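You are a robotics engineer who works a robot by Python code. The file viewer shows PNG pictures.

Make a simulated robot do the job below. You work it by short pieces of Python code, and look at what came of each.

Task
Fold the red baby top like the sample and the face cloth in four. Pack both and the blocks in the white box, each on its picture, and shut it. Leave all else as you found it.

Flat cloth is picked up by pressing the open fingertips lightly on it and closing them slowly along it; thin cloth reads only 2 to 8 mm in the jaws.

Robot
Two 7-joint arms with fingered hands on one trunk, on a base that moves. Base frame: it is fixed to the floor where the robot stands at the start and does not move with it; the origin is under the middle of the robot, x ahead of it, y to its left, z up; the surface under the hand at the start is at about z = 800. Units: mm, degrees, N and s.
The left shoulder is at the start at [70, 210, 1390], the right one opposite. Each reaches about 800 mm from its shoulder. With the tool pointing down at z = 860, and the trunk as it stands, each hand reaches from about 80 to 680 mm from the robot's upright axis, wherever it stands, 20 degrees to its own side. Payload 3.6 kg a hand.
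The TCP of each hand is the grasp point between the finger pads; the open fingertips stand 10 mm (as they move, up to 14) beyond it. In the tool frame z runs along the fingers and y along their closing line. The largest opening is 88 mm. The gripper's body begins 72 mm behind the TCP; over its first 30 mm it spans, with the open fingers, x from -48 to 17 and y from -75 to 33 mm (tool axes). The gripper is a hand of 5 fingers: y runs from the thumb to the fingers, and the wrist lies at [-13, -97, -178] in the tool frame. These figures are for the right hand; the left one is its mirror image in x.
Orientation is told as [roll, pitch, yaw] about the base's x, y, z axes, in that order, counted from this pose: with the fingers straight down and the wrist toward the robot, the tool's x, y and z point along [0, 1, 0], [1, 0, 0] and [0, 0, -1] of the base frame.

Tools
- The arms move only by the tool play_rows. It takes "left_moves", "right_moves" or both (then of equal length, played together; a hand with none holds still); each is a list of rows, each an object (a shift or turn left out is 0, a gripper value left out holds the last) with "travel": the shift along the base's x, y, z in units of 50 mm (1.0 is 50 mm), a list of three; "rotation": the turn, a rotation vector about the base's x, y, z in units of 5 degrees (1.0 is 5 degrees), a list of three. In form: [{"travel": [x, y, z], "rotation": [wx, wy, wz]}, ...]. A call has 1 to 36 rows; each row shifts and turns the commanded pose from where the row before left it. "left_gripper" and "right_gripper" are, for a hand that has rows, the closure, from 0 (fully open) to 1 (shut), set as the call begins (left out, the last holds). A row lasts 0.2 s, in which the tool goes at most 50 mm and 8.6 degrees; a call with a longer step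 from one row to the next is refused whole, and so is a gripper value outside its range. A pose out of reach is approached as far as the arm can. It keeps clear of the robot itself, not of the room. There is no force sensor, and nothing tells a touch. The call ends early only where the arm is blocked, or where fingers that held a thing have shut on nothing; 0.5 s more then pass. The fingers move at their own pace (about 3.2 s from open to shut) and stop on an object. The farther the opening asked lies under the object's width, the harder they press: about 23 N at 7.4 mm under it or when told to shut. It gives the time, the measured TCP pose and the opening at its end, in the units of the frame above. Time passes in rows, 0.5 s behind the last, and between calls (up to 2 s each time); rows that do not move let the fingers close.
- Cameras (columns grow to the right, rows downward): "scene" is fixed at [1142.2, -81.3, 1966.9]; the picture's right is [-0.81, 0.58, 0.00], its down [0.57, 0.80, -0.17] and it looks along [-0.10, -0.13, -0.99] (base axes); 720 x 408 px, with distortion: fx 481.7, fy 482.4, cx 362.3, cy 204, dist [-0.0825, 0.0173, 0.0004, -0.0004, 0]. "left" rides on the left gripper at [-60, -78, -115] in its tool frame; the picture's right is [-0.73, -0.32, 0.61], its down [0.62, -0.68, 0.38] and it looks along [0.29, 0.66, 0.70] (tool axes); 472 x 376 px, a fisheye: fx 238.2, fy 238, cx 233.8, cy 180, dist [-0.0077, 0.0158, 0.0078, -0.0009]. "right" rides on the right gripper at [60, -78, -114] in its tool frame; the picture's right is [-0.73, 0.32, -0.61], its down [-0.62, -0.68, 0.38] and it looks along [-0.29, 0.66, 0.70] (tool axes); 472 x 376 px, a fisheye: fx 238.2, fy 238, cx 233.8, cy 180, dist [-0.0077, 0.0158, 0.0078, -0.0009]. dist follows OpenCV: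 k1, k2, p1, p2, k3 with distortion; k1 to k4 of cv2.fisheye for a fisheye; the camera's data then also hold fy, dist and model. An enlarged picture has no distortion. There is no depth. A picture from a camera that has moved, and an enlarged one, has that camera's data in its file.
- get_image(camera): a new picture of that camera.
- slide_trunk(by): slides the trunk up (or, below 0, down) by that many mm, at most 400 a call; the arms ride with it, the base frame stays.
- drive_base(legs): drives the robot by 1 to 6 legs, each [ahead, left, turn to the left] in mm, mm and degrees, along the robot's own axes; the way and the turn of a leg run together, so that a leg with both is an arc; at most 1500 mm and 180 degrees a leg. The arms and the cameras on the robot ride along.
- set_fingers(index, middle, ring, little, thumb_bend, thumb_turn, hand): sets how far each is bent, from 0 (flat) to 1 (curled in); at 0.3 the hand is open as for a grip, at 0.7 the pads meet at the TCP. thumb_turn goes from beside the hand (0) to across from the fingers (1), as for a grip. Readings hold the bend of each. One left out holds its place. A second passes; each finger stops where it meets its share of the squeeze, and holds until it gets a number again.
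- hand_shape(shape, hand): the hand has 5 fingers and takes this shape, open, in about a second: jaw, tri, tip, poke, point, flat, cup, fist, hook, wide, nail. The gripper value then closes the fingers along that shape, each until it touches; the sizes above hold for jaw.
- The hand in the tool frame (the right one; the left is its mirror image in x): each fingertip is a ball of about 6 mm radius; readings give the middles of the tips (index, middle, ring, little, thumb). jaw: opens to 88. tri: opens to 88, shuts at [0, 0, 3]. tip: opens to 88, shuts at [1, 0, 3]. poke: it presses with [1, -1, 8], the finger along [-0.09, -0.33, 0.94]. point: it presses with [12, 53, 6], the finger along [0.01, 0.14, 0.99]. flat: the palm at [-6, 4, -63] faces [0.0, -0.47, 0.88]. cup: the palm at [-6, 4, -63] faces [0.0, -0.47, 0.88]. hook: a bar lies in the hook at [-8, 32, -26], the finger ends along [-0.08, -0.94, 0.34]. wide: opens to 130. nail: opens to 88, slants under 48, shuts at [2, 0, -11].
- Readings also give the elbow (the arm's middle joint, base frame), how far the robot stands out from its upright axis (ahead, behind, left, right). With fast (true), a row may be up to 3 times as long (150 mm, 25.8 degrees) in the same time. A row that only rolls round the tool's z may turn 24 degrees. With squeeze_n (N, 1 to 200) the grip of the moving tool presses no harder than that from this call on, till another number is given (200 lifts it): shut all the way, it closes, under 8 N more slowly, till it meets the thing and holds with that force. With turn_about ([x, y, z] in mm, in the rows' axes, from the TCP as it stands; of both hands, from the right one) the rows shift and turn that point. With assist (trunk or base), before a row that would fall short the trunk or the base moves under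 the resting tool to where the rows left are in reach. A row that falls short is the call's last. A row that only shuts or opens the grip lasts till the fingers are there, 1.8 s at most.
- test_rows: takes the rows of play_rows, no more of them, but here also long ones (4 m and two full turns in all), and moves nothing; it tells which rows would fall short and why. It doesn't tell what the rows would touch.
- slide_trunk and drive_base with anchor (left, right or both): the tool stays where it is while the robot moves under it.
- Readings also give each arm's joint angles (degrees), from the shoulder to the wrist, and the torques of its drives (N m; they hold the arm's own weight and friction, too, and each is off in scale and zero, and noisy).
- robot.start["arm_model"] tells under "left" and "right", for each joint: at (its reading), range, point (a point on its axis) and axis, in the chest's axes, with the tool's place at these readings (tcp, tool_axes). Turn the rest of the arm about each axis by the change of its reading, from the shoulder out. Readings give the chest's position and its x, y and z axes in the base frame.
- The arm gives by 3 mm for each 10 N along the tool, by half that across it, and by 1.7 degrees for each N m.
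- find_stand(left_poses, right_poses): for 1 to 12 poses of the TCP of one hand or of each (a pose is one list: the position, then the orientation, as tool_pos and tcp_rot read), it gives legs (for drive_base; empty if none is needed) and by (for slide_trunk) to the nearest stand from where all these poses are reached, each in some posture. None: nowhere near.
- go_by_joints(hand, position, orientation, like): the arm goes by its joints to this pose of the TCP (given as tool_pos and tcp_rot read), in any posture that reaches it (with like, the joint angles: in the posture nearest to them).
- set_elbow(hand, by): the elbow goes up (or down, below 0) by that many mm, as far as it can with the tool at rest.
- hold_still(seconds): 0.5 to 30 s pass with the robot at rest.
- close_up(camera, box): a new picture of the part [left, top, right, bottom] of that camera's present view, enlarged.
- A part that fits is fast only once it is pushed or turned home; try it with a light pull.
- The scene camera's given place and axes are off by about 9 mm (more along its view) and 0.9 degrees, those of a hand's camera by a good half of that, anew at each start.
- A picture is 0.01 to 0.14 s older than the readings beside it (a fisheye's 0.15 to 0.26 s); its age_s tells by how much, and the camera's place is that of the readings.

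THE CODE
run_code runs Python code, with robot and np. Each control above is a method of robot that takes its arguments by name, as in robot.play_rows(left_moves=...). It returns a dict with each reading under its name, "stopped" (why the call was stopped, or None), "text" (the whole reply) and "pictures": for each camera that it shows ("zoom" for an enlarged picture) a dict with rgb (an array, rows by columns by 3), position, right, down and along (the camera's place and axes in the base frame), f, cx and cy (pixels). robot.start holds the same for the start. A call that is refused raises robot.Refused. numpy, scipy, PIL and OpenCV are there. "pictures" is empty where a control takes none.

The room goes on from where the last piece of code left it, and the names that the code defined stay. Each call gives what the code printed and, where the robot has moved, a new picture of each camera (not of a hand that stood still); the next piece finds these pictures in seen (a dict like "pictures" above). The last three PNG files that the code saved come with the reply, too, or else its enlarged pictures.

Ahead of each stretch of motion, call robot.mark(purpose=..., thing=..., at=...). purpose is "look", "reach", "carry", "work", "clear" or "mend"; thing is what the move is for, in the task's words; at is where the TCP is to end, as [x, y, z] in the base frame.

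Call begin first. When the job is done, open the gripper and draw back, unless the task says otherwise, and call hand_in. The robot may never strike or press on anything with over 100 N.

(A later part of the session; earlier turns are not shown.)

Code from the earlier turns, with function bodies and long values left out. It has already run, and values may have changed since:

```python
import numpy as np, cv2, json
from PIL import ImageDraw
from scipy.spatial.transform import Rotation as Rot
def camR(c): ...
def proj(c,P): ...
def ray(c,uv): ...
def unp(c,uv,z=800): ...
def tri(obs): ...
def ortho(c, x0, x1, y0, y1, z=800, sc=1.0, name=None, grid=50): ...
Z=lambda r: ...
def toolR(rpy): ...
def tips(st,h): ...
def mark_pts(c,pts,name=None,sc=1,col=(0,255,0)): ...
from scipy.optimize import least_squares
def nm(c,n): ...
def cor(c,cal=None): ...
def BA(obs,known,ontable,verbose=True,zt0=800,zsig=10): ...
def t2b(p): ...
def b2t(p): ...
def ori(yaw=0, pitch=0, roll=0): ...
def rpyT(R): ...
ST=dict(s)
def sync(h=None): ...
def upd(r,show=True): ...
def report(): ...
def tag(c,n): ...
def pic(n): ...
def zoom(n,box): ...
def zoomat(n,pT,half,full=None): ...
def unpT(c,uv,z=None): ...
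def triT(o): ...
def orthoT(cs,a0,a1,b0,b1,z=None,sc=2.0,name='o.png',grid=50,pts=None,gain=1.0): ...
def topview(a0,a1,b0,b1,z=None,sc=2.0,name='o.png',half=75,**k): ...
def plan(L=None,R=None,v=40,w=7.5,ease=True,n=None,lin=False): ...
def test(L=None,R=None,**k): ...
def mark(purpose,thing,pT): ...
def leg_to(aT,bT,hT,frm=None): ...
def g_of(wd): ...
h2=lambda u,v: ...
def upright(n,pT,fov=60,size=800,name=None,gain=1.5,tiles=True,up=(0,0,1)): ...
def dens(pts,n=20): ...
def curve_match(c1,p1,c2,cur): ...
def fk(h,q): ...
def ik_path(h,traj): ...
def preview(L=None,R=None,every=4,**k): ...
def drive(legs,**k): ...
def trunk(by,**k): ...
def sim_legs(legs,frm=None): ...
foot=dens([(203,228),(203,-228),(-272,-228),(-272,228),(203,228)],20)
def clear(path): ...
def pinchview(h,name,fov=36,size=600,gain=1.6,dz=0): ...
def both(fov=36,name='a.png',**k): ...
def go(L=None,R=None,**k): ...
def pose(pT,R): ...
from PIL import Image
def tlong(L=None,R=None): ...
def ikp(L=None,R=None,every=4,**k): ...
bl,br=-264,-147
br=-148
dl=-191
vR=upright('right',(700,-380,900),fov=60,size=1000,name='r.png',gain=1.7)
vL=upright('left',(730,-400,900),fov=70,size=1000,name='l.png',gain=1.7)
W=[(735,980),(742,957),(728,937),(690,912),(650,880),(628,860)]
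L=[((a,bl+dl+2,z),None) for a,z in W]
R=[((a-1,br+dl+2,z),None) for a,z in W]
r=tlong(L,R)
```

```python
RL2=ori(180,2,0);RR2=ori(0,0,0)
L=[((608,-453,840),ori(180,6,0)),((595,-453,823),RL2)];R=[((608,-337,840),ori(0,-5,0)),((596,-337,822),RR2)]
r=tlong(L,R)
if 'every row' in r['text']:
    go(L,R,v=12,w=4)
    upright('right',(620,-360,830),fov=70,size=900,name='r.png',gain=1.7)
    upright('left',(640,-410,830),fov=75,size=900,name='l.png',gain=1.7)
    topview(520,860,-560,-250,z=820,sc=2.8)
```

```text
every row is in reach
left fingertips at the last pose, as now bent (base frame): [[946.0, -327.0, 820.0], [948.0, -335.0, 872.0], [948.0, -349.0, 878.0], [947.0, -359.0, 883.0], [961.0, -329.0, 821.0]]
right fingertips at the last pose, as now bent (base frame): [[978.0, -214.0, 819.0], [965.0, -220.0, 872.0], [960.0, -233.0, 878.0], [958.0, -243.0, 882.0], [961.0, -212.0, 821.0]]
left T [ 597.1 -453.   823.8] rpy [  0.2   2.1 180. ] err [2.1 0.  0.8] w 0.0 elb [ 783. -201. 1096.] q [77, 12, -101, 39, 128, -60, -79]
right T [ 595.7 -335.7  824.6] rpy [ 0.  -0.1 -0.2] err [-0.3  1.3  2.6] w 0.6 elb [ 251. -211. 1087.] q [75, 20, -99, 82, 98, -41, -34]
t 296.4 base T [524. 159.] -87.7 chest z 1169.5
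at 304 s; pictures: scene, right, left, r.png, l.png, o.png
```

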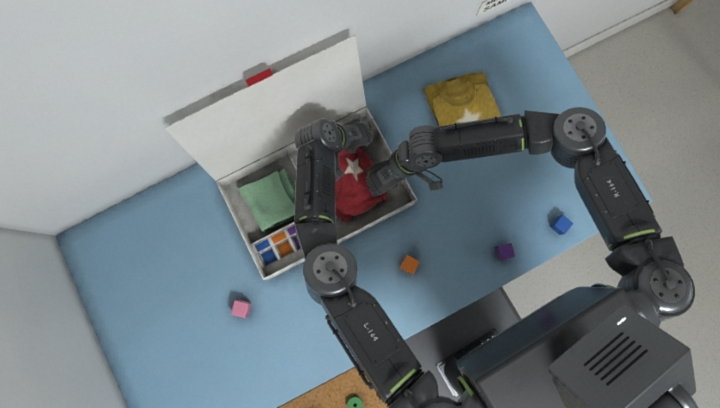

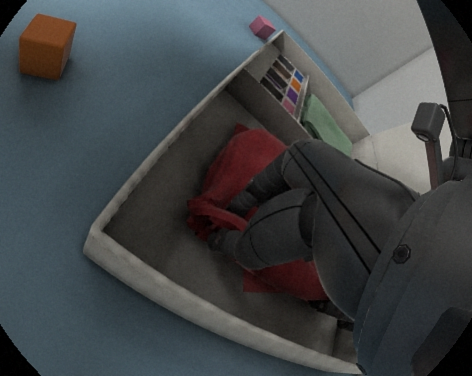

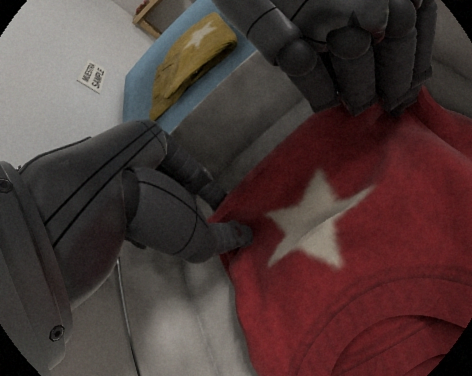

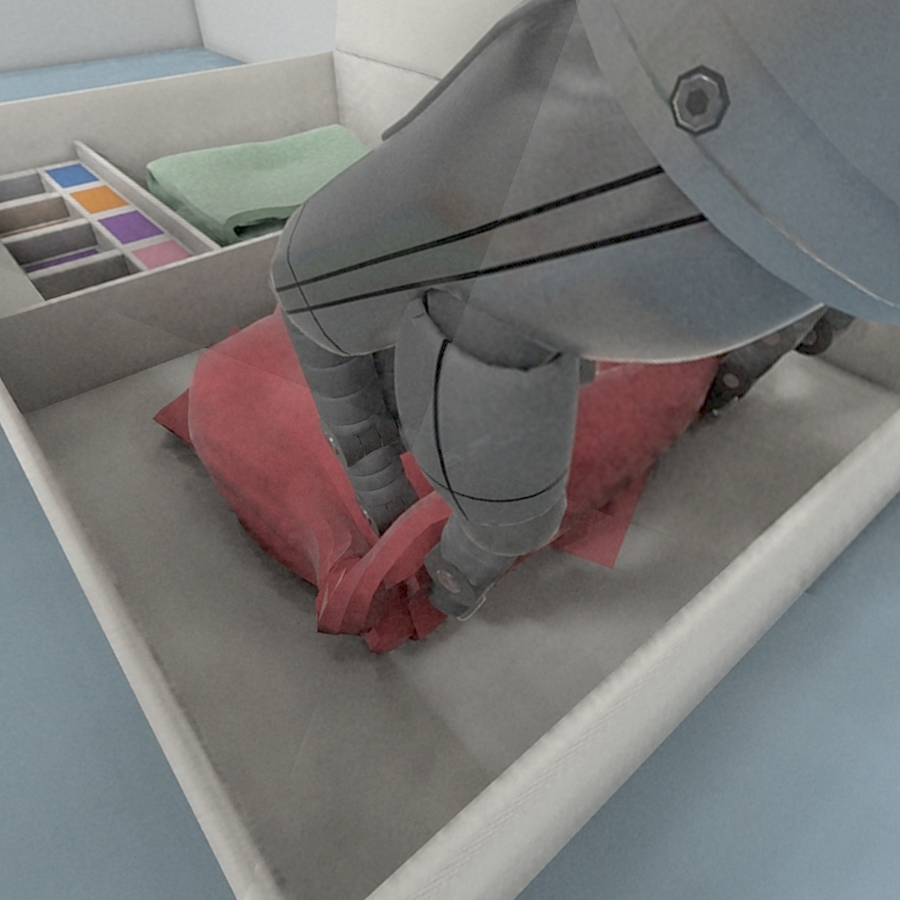

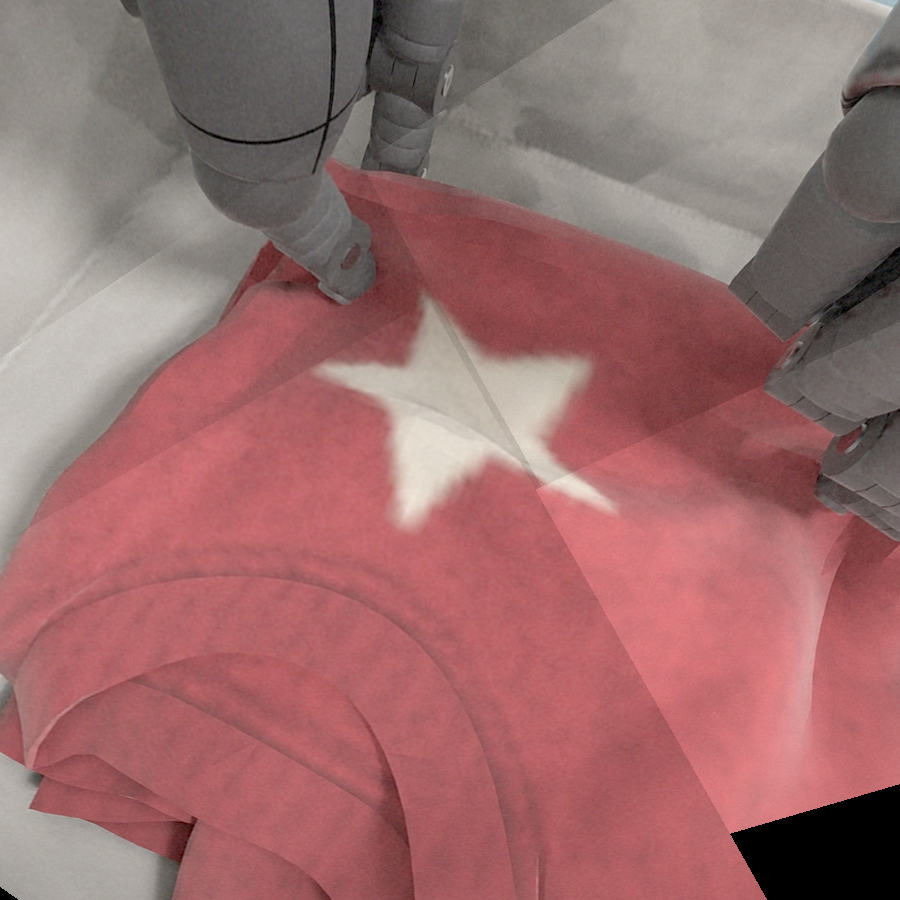

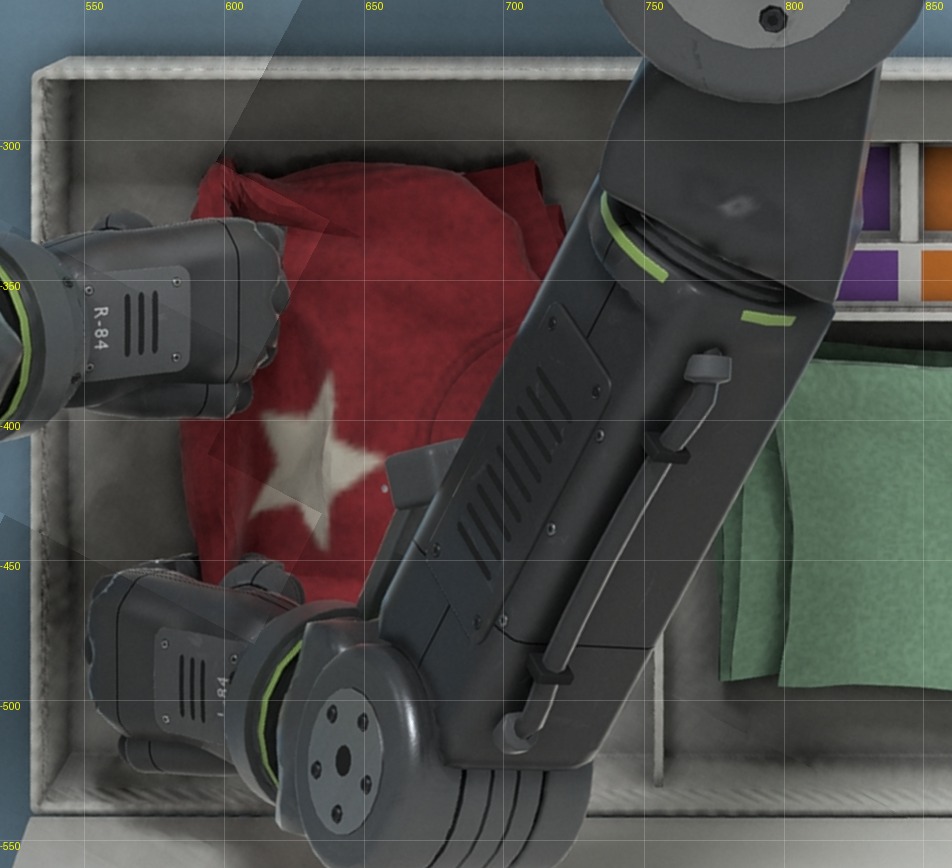

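```python
mark('clear','red baby top',(600,-440,915))
go([(None,None)],[(None,None)],gl=g_of(32),gr=g_of(32),n=1,hold=2,show=False)
go([((595,-453,850),None),((596,-452,875),None),((610,-440,915),None)],[((596,-337,850),None),((596,-336,875),None),((590,-315,915),None)],v=20)
upright('right',(620,-370,830),fov=70,size=900,name='r.png',gain=1.7)
upright('left',(640,-400,830),fov=75,size=900,name='l.png',gain=1.7,up=(0,1,0))
topview(520,860,-560,-250,z=820,sc=2.8)
```

```text
left T [ 610.2 -439.   915. ] rpy [   0.2    2.1 -179.9] err [0.2 1.  0. ] w 30.8 elb [ 838. -195. 1157.] q [89, 22, -103, 60, 129, -60, -68]
right T [ 588.9 -314.   916. ] rpy [ 0.   0.  -0.2] err [-1.1  1.   1. ] w 33.6 elb [ 224. -215. 1143.] q [86, 25, -97, 96, 98, -46, -22]
t 308.3 base T [524. 159.] -87.7 chest z 1168.6
at 308 s; pictures: scene, right, left, r.png, l.png, o.png
```

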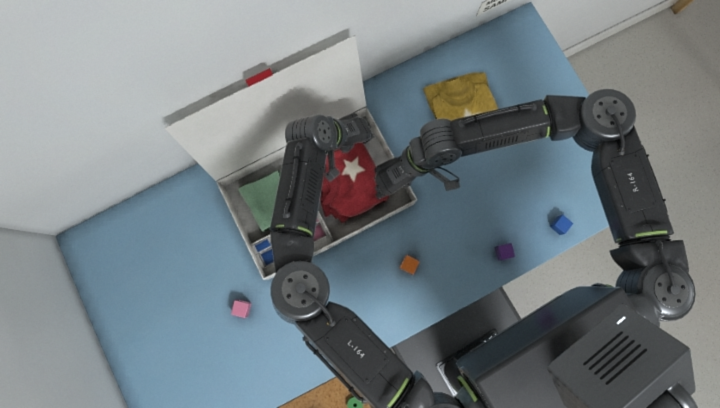

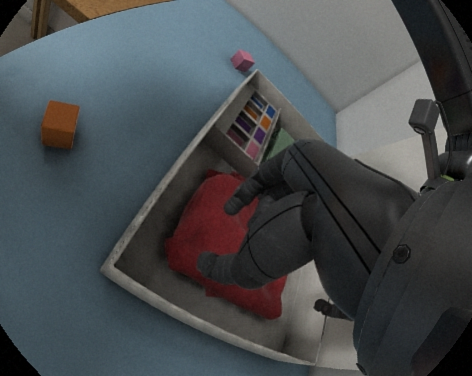

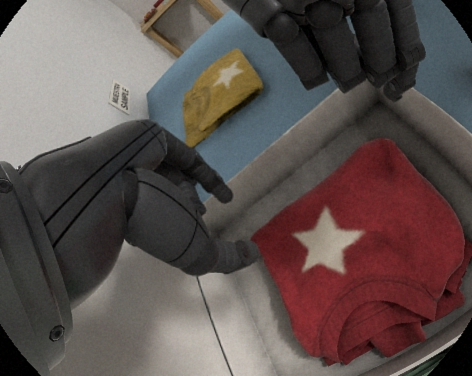

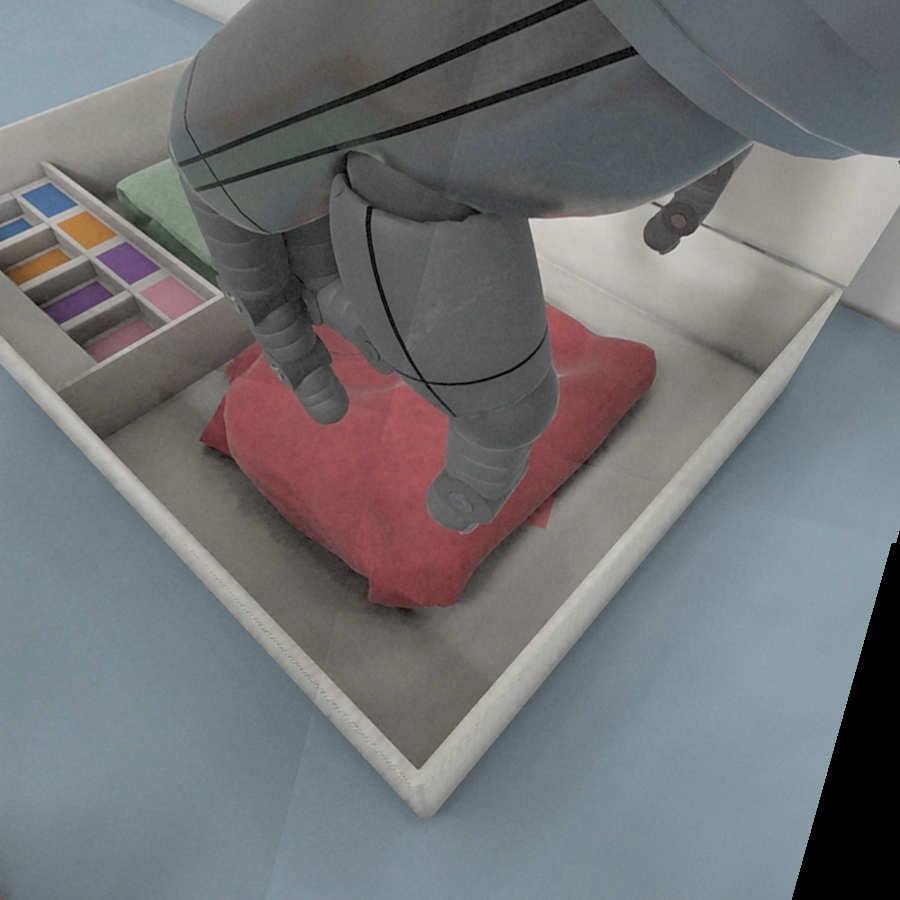

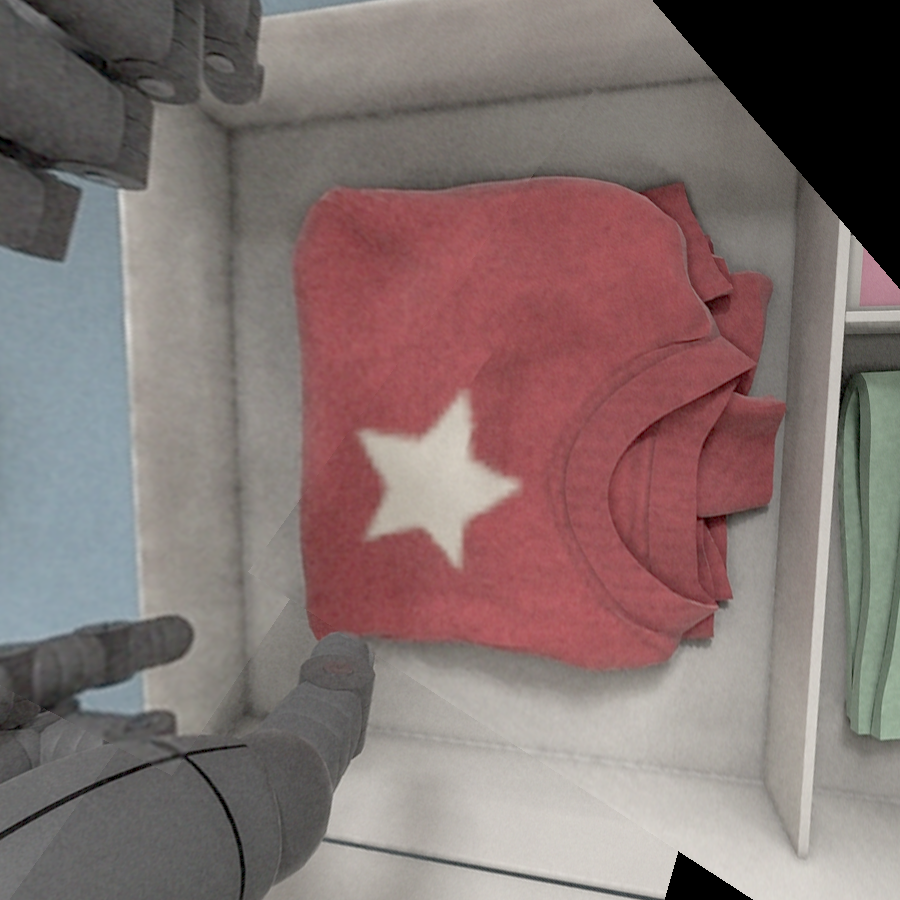

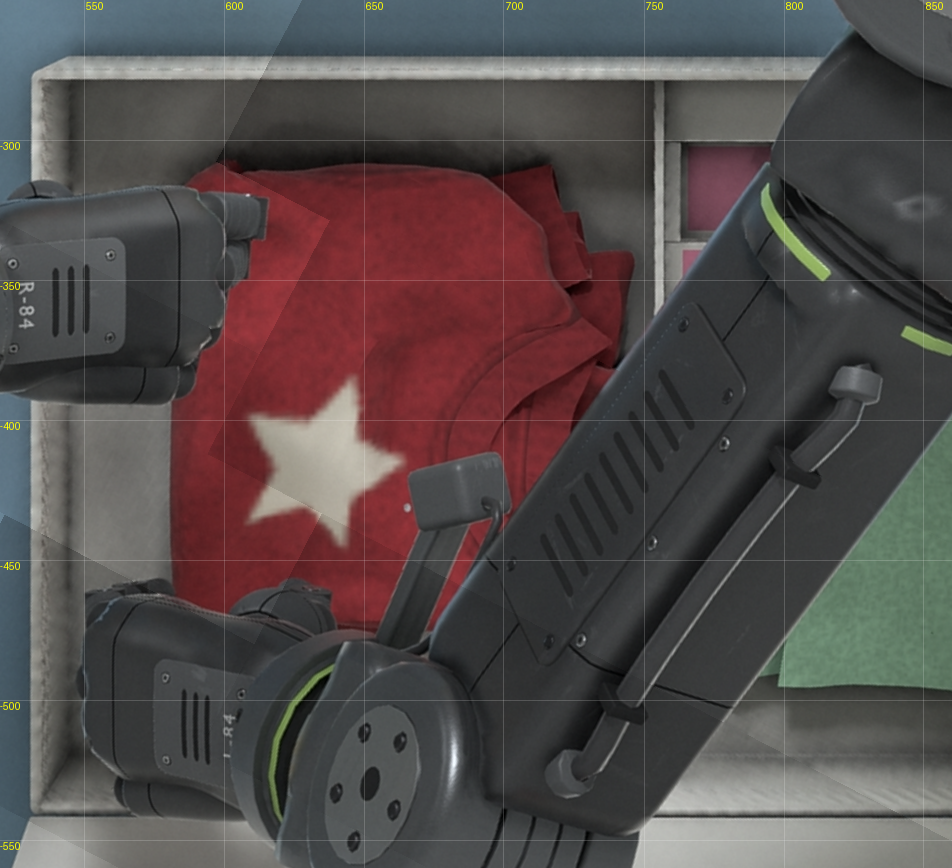

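```python
print(foot.min(0),foot.max(0),len(foot))
print({k:v for k,v in ST.items() if 'stands' in k or 'out' in k})
print([k for k in ST.keys()])
fS=pic('scene')
BL={'blue':(249,-59.5),'purple':(402,-69),'orange':(620,-148),'pink':(1019,-240)}
ims=[]
for k,(a,b) in BL.items():
    orthoT([fS,zoomat('scene',(a,b,825),35,fS)],a-40,a+40,b-40,b+40,832.5,7,'tmp.png',grid=10,gain=1.6);ims.append(Image.open('tmp.png').copy())
w_,h_=ims[0].size;I=Image.new('RGB',(2*w_,2*h_))
for i,m in enumerate(ims): I.paste(m,((i%2)*w_,(i//2)*h_))
I.save('blocks.png')
topview(300,1000,-100,250,z=400,sc=1.3,name='o.png')
```

```text
[-272. -228.] [203. 228.] 81
{'stands out': [660.0, 270.0, 370.0, 380.0], "left joints allow a turn about the tool's z of": [20.0, -40.0], "right joints allow a turn about the tool's z of": [160.0, -70.0], 'right hand out of reach, approached as far as the arm can': 'row 7 (row 7: joint 4, 6 at its end (1 is at the shoulder); short by 7.0 mm and 2.0 degrees)'}
['stopped', 'text', 't', 'left_tool_pos', 'left_tcp_rot', 'left_gripper_width', 'left_shape', 'left_bend', 'left_fingertips', 'left_joint angles', 'left_joint torques', 'left_elbow', 'right_tool_pos', 'right_tcp_rot', 'right_gripper_width', 'right_shape', 'right_bend', 'right_fingertips', 'right_joint angles', 'right_joint torques', 'right_elbow', 'trunk travel left (down, up)', 'robot x, y, heading', 'stands out', 'chest position', 'chest axes', 'pictures', 'arm_model', 'stopped in leg 1', "left joints allow a turn about the tool's z of", "right joints allow a turn about the tool's z of", 'right hand out of reach, approached as far as the arm can']
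at 308 s; pictures: tmp.png, blocks.png, o.png
```

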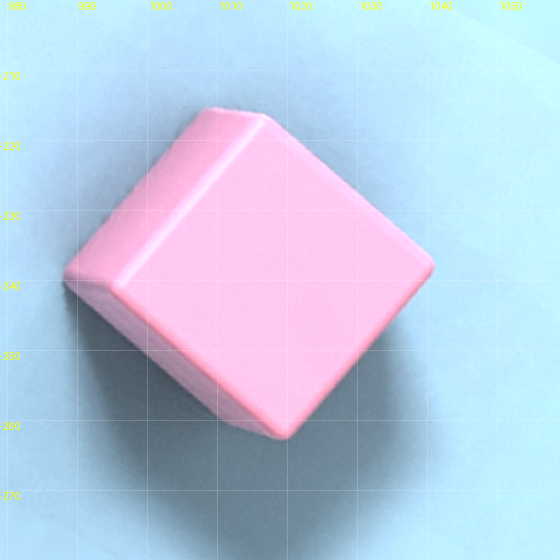

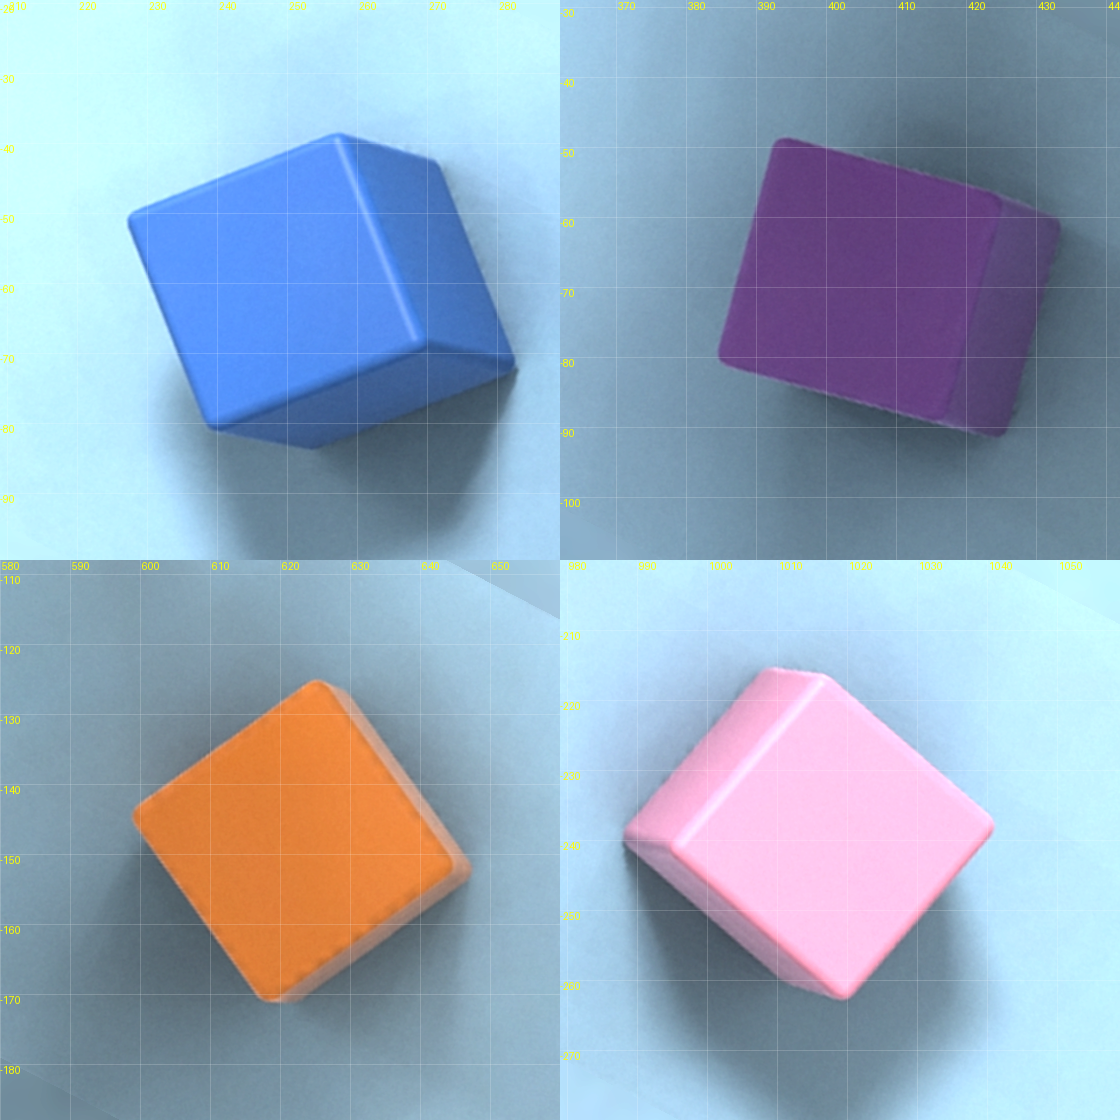

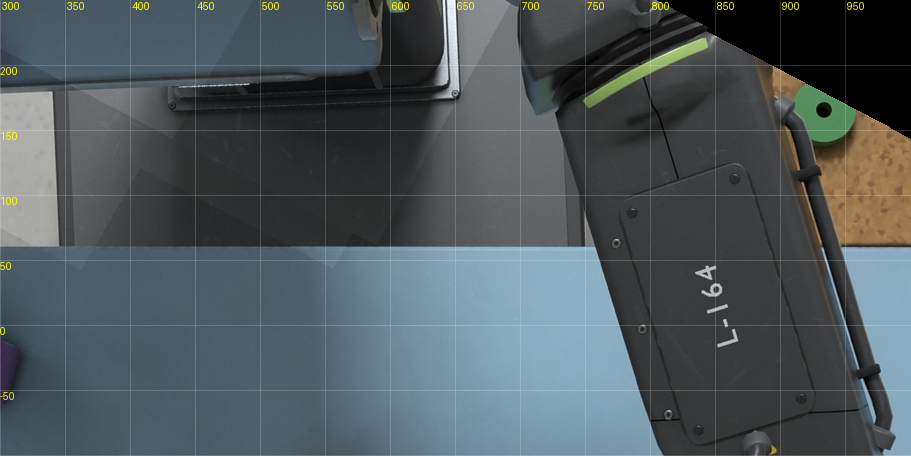

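```python
def toolplane(h,x=0,name='t.png',y0=-80,y1=70,z0=-90,z1=25,sc=7,gain=2.0):
    f0=pic(h);Rt=toolR(ST[h+'_tcp_rot']);p=np.array(ST[h+'_tool_pos'])
    Y,Zz=np.meshgrid(np.arange(y0,y1,1/sc),np.arange(z0,z1,1/sc));P=p+np.stack([0*Y+x,Y,Zz],-1)@Rt.T
    cs=[f0,zoomat(h,b2t(p+Rt@[0,-10,-15]),110,f0)];im=np.zeros(Y.shape+(3,),np.uint8)
    for c in cs:
        uv=proj(cor(c),P).astype(np.float32);H,W=c['rgb'].shape[:2];m=(uv[...,0]>=0)&(uv[...,0]<=W-1)&(uv[...,1]>=0)&(uv[...,1]<=H-1)
        im[m]=cv2.remap(c['rgb'],uv[...,0],uv[...,1],cv2.INTER_CUBIC)[m]
    I=Image.fromarray((255*(im/255.)**(1/gain)).astype(np.uint8));D=ImageDraw.Draw(I)
    for y in range(y0,y1,10): D.line([((y-y0)*sc,0),((y-y0)*sc,I.size[1])],fill=(255,255,0) if y==0 else (200,200,200));D.text(((y-y0)*sc+2,0),str(y),fill=(255,0,0))
    for z in range(z0,z1,10): D.line([(0,(z-z0)*sc),(I.size[0],(z-z0)*sc)],fill=(255,255,0) if z==0 else (200,200,200));D.text((0,(z-z0)*sc+2),str(z),fill=(255,0,0))
    for t in ST[h+'_fingertips']: u,v=(t[1]-y0)*sc,(t[2]-z0)*sc;D.ellipse([u-6*sc,v-6*sc,u+6*sc,v+6*sc],outline=(0,255,0))
    I.save(name)
toolplane('left');print(ST['left_fingertips'],ST['left_gripper_width'])
```

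```text
[[-0.6, 21.9, 3.8], [7.6, -3.4, -40.1], [20.8, -6.5, -47.0], [30.6, -7.8, -50.8], [0.4, -23.1, 3.0]] 30.8
at 308 s; pictures: t.png
```

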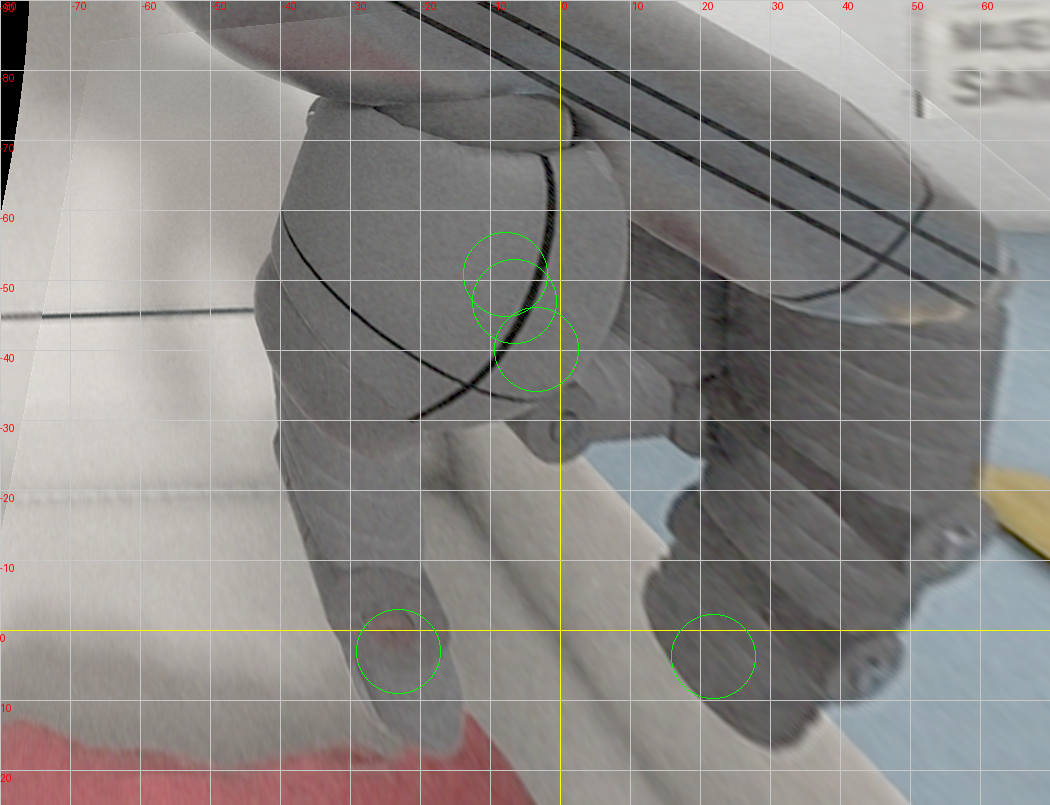

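```python
mark('reach','orange block',(621.8,-148,824))
trunk(70)
r=robot.hand_shape(shape='tri',hand='left');upd(r,False);sync();report()
PIT=6
RO=ori(-144,PIT,0)
L=[((618,-290,945),ori(-162,4,0)),((621,-175,890),RO),((621.5,-148,862),RO)]
R=[((440,-290,985),ori(-10,0,0)),((290,-265,970),ori(-24,0,0)),((215,-255,960),ori(-30,0,0))]
r=tlong(L,R)
ikp(L,R,v=45)
```

```text
left T [ 610.  -439.2  984.7] rpy [1.0e-01 2.1e+00 1.8e+02] err [0. 0. 0.] w 30.8 elb [ 837. -196. 1229.] q [89, 22, -104, 59, 130, -60, -68]
right T [ 589.1 -314.4  985.2] rpy [ 0.1  0.  -0.2] err [0. 0. 0.] w 33.6 elb [ 224. -215. 1213.] q [85, 25, -97, 96, 98, -46, -22]
t 309.9 base T [524. 159.] -87.7 chest z 1240.2
left T [ 609.9 -439.1  985.2] rpy [1.0e-01 2.1e+00 1.8e+02] err [0. 0. 0.] w 79.2 elb [ 837. -196. 1229.] q [89, 22, -104, 60, 130, -60, -68]
right T [ 589.1 -314.1  985.6] rpy [ 0.1  0.  -0.2] err [0. 0. 0.] w 33.6 elb [ 224. -215. 1213.] q [85, 25, -97, 96, 98, -46, -22]
t 310.8 base T [524. 159.] -87.7 chest z 1240.1
every row is in reach
left fingertips at the last pose, as now bent (base frame): [[977.0, -46.0, 854.0], [981.0, -60.0, 854.0], [1032.0, -49.0, 909.0], [1037.0, -58.0, 914.0], [1066.0, -8.0, 866.0]]
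right fingertips at the last pose, as now bent (base frame): [[621.0, -89.0, 957.0], [596.0, -80.0, 999.0], [586.0, -88.0, 1007.0], [579.0, -94.0, 1012.0], [586.0, -61.0, 958.0]]
left 4 q [  93.   43. -114.  110.   91.  -36.  -12.] elb [ 935. -142. 1241.] wr [ 702. -281. 1131.] 0.0
left 8 q [  82.   48. -122.  134.   32.  -46.   52.] elb [ 957. -117. 1195.] wr [ 691. -134. 1072.] 0.0
left 10 q [  78.   48. -124.  135.   24.  -47.   57.] elb [ 955. -114. 1176.] wr [ 692. -112. 1049.] 0.0
right 4 q [  86.   52. -100.  114.   95.  -44.  -21.] elb [ 100. -142. 1220.] wr [ 348. -287. 1163.] 0.0
right 8 q [  85.   82. -102.  120.  101.  -42.  -35.] elb [  20.   -6. 1227.] wr [ 185. -234. 1146.] 0.0
right 10 q [  84.   90. -103.  116.  107.  -42.  -45.] elb [  11.   36. 1230.] wr [ 125. -217. 1138.] 0.0
at 311 s; pictures: scene, right, left
```

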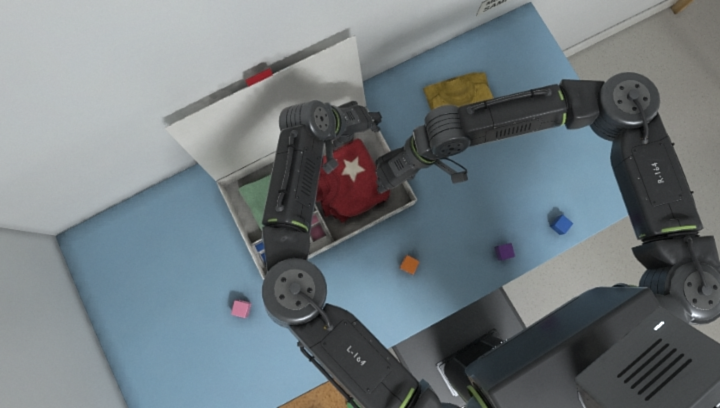

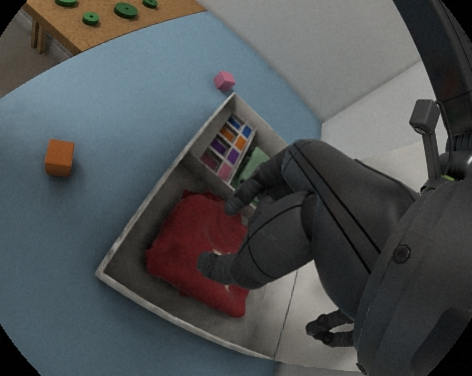

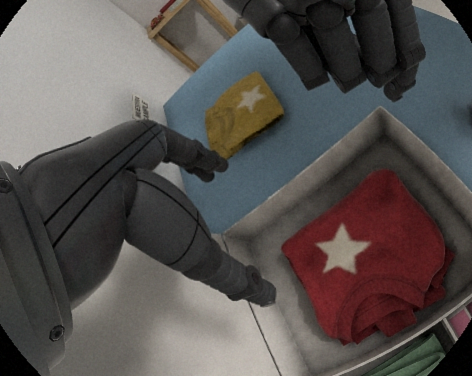

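```python
L=[((625,-410,975),ori(-175,3,0)),((624,-285,935),ori(-160,5,0)),((622,-172,886),RO),((621.5,-148,862),RO)]
R=[((470,-295,985),ori(-8,0,0)),((345,-275,975),ori(-19,0,0)),((245,-260,964),ori(-27,0,0)),((215,-255,960),ori(-30,0,0))]
r=tlong(L,R)
if 'every row' in r['text']:
    go(L,R,gl=g_of(50),v=45)
    print(ST['left_fingertips'])
    upright('left',(622,-148,825),fov=50,size=900,name='l.png',gain=1.6,tiles=True)
```

```text
every row is in reach
left fingertips at the last pose, as now bent (base frame): [[977.0, -46.0, 854.0], [980.0, -60.0, 854.0], [1032.0, -49.0, 909.0], [1037.0, -58.0, 914.0], [1065.0, -8.0, 866.0]]
right fingertips at the last pose, as now bent (base frame): [[621.0, -89.0, 957.0], [596.0, -79.0, 999.0], [586.0, -88.0, 1007.0], [579.0, -94.0, 1012.0], [586.0, -61.0, 958.0]]
left T [ 621.2 -148.4  861.6] rpy [-1.000e-01  6.100e+00 -1.439e+02] err [-0.3 -0.4 -0.4] w 50.6 elb [ 962. -100. 1161.] q [73, 50, -118, 135, 26, -49, 52]
right T [ 215.2 -254.6  960.5] rpy [  0.   -0.1 -30.1] err [0.2 0.4 0.5] w 33.6 elb [  11.   39. 1229.] q [81, 90, -100, 117, 107, -43, -44]
t 314.5 base T [524. 159.] -87.7 chest z 1238.0
[[-6.3, 30.9, 3.9], [7.1, 30.3, 3.0], [20.8, -6.5, -47.0], [31.0, -6.7, -52.1], [-0.1, -31.1, 3.4]]
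at 314 s; pictures: scene, right, left, l.png
```

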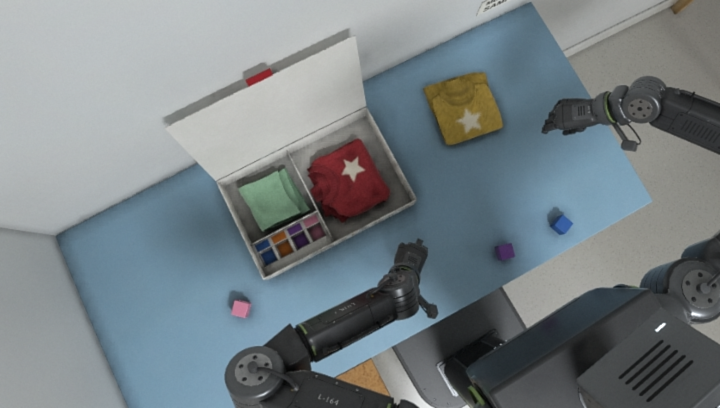

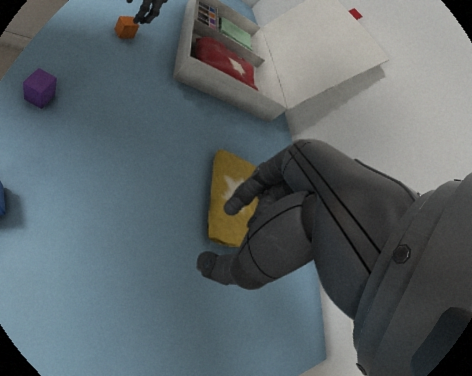

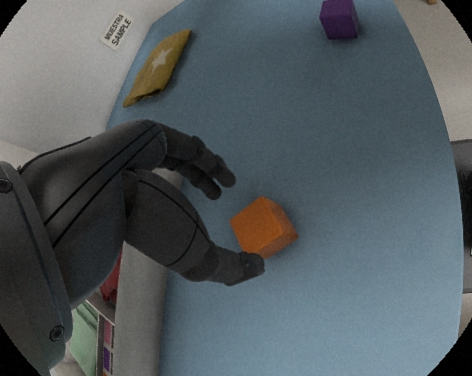

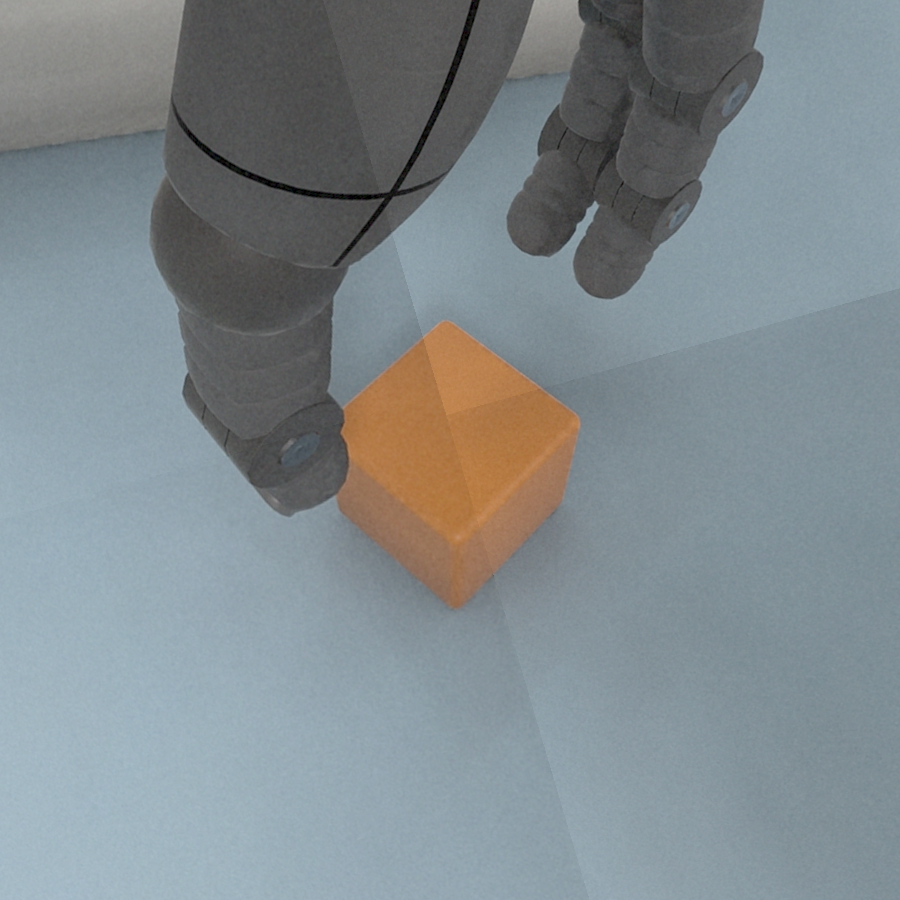

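```python
from scipy.spatial import ConvexHull
import itertools
SG=np.array(list(itertools.product((-1,1),repeat=3)),float)
_d=np.random.RandomState(0).randn(120,3);_d/=np.linalg.norm(_d,axis=1)[:,None]
def cube_pts(x,rr=1.5):
    R=Rot.from_euler('xyz',[x[4],x[5],x[3]],degrees=True).as_matrix()
    return x[:3]+(SG*(x[6]/2-rr))@R.T,R
def cube_res(x,c,E,rr=1.5):
    P,R=cube_pts(x,rr);Pb=t2b(P);uv=proj(c,Pb);dep=(Pb-c['position'])@np.array(c['along'])
    H=uv[ConvexHull(uv).vertices];A=H;B=np.roll(H,-1,0);AB=B-A
    t=np.clip(((E[:,None]-A)*AB).sum(-1)/(AB**2).sum(-1),0,1);D=np.linalg.norm(E[:,None]-(A+t[...,None]*AB),axis=-1).min(1)
    ins=((AB[None,:,0]*(E[:,None,1]-A[None,:,1])-AB[None,:,1]*(E[:,None,0]-A[None,:,0]))>0).all(1)
    return np.where(ins,-D,D)*dep.mean()/c['f']-rr
def block_edges(c,pT,thr=.5,ref=None):
    im=cv2.GaussianBlur(c['rgb'].astype(np.float32),(0,0),1.3)+6;ch=im/im.sum(-1,keepdims=True)
    u,v=proj(c,t2b(pT)).astype(int);cb=np.median(ch[v-12:v+12,u-12:u+12].reshape(-1,3),0)
    bg=np.median(ch.reshape(-1,3),0) if ref is None else np.array(ref)
    d=cb-bg;s=((ch-bg)@d)/(d@d);m=(s>thr).astype(np.uint8)
    m=cv2.morphologyEx(m,cv2.MORPH_OPEN,np.ones((5,5)));n,lab=cv2.connectedComponents(m);m=(lab==lab[v,u]).astype(np.uint8)
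    return max(cv2.findContours(m,cv2.RETR_EXTERNAL,cv2.CHAIN_APPROX_NONE)[0],key=len)[:,0].astype(float)[::2]
def draw_cube(c,x,E=None,name='l.png',sc=2,gain=1.6,extra=None):
    g=(255*(c['rgb']/255.)**(1/gain)).astype(np.uint8);I=Image.fromarray(g).resize((g.shape[1]*sc,g.shape[0]*sc),Image.BICUBIC);D=ImageDraw.Draw(I)
    P,R=cube_pts(x,0);uv=(proj(c,t2b(P))+.5)*sc
    for i in range(8):
        for j in range(i):
            if (SG[i]!=SG[j]).sum()==1: D.line([tuple(uv[i]),tuple(uv[j])],fill=(0,255,0))
    if E is not None:
        for e in (E+.5)*sc: D.point(tuple(e),fill=(255,255,0))
    for poly in (extra or []):
        q=(proj(c,t2b(np.array(poly,float)))+.5)*sc;D.line([tuple(p) for p in q]+[tuple(q[0])],fill=(255,0,255))
    I.save(name)
def fit_cube(c,E,x0,free,fs=.3):
    x0=np.array(x0,float)
    def f(p): x=x0.copy();x[free]=p;return cube_res(x,c,E)
    p=x0[free]
    for s in (1.5,fs): p=least_squares(f,p,loss='cauchy',f_scale=s).x
    x=x0.copy();x[free]=p;r=f(p);return x,np.median(np.abs(r)),(np.abs(r)<.5).mean()
c=cor(zoomat('left',(622,-148,820),62));print(c['rgb'].shape)
E=block_edges(c,(622,-148,833))
for free in ([0,1,3],[0,1,3,6],[0,1,2,3],[0,1,2,3,4,5]):
    x,e,fr=fit_cube(c,E,[621.8,-148,816.5,36,0,0,33],free);print(x.round(2),round(e,2),round(fr,2))
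x,e,fr=fit_cube(c,E,[621.8,-148,816.5,36,0,0,33],[0,1,3]);draw_cube(c,x,E)
topview(200,960,-560,-250,z=825,sc=1.7)
```

```text
(472, 472, 3)
[ 621.47 -149.2   816.5    36.23    0.      0.     33.  ] 0.3 0.73
[ 621.67 -149.24  816.5    35.6     0.      0.     33.46] 0.07 0.89
[ 621.93 -148.02  818.8    35.6     0.      0.     33.  ] 0.07 0.89
[ 6.2189e+02 -1.4813e+02  8.1861e+02  3.5670e+01 -5.0000e-02 -3.9000e-01
  3.3000e+01] 0.08 0.89
at 314 s; pictures: l.png, o.png
```

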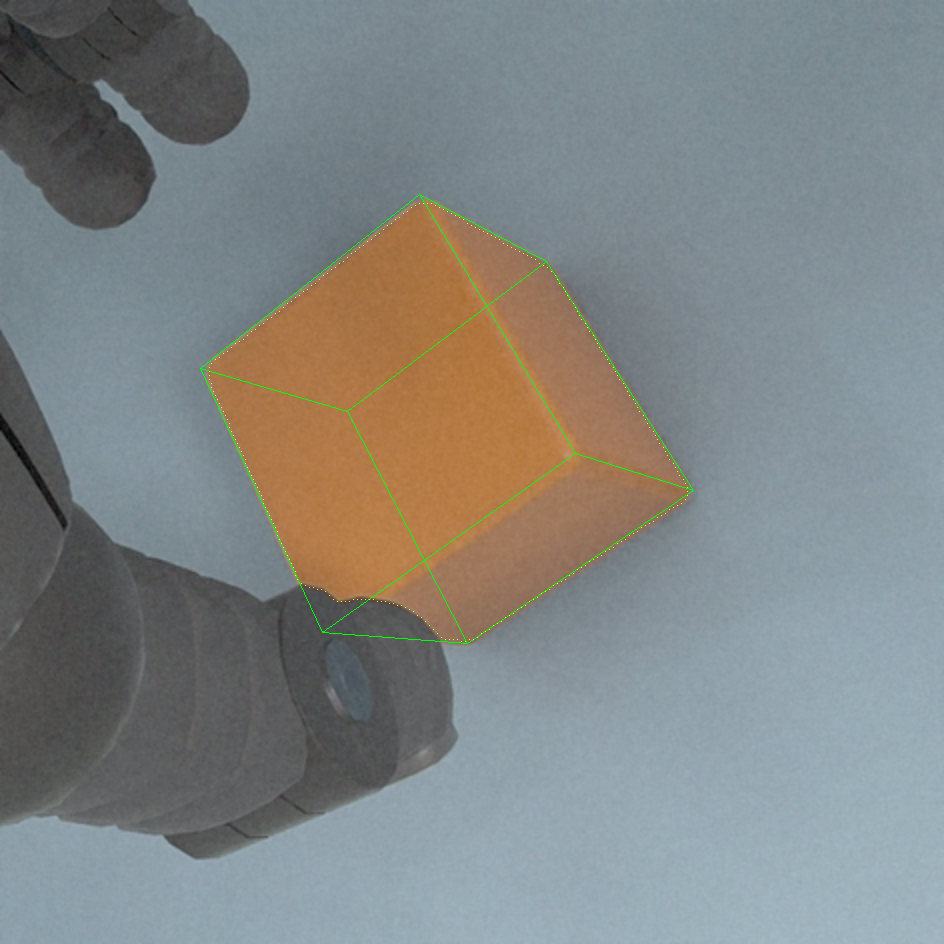

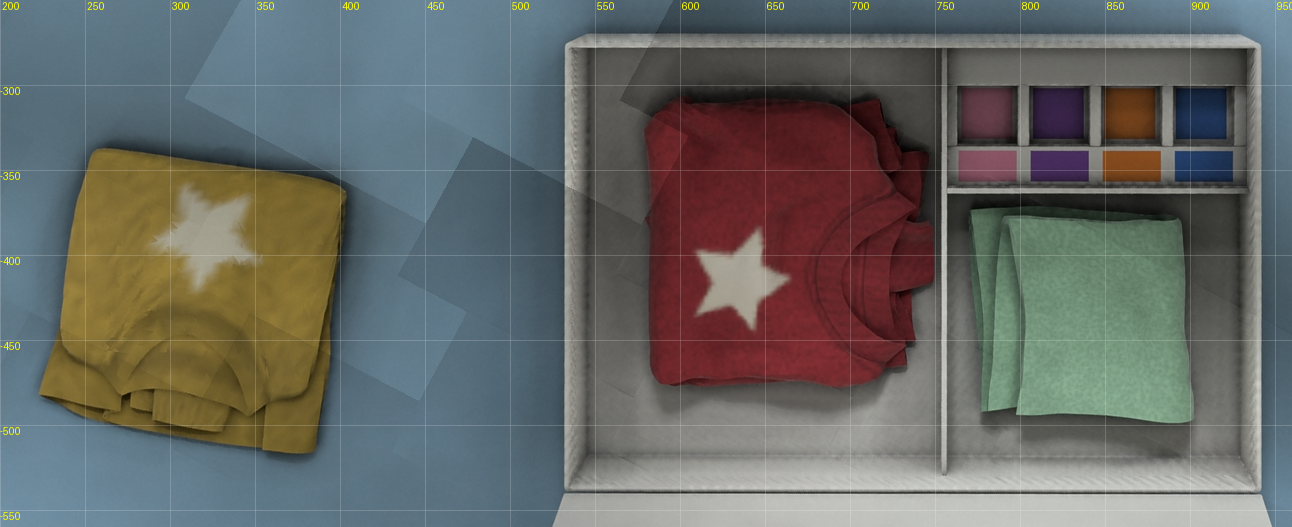

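```python
RO=ori(-144.4,PIT,0)
go(L=[((621.5,-148.7,825),RO)],v=18,show=False)
mark('work','orange block',(621.5,-148.7,825))
go(L=[(None,None)],gl=g_of(22),n=1,hold=2)
print(ST['left_fingertips'])
c=cor(zoomat('left',(622,-148,820),75));E=block_edges(c,(615,-142,833))
for free in ([0,1,3],[0,1,2,3],[0,1,2,3,4,5]):
    x,e,fr=fit_cube(c,E,[621.8,-148,817,36,0,0,33.3],free);print(np.round(x,2).tolist(),round(e,2),round(fr,2))
draw_cube(c,x,E)
```

```text
left T [ 621.9 -148.8  824.3] rpy [-1.000e-01  6.100e+00 -1.444e+02] err [ 0.4 -0.1 -0.7] w 26.4 elb [ 955. -100. 1142.] q [68, 48, -119, 129, 21, -45, 52]
right T [ 215.3 -254.5  960.5] rpy [  0.   -0.1 -30.1] err [0.3 0.5 0.5] w 33.6 elb [  11.   39. 1230.] q [80, 90, -100, 117, 107, -42, -44]
t 317.6 base T [524. 159.] -87.7 chest z 1239.8
[[-7.7, 21.1, 2.6], [7.2, 22.1, 3.4], [20.4, -4.3, -54.5], [31.1, -4.7, -58.0], [0.1, -21.3, 2.2]]
[620.78, -148.7, 817.0, 36.32, 0.0, 0.0, 33.3] 0.47 0.51
[619.67, -150.53, 814.42, 37.14, 0.0, 0.0, 33.3] 0.29 0.61
[621.25, -147.95, 817.72, 37.56, -0.79, -5.72, 33.3] 0.23 0.66
at 318 s; pictures: scene, left, l.png
```

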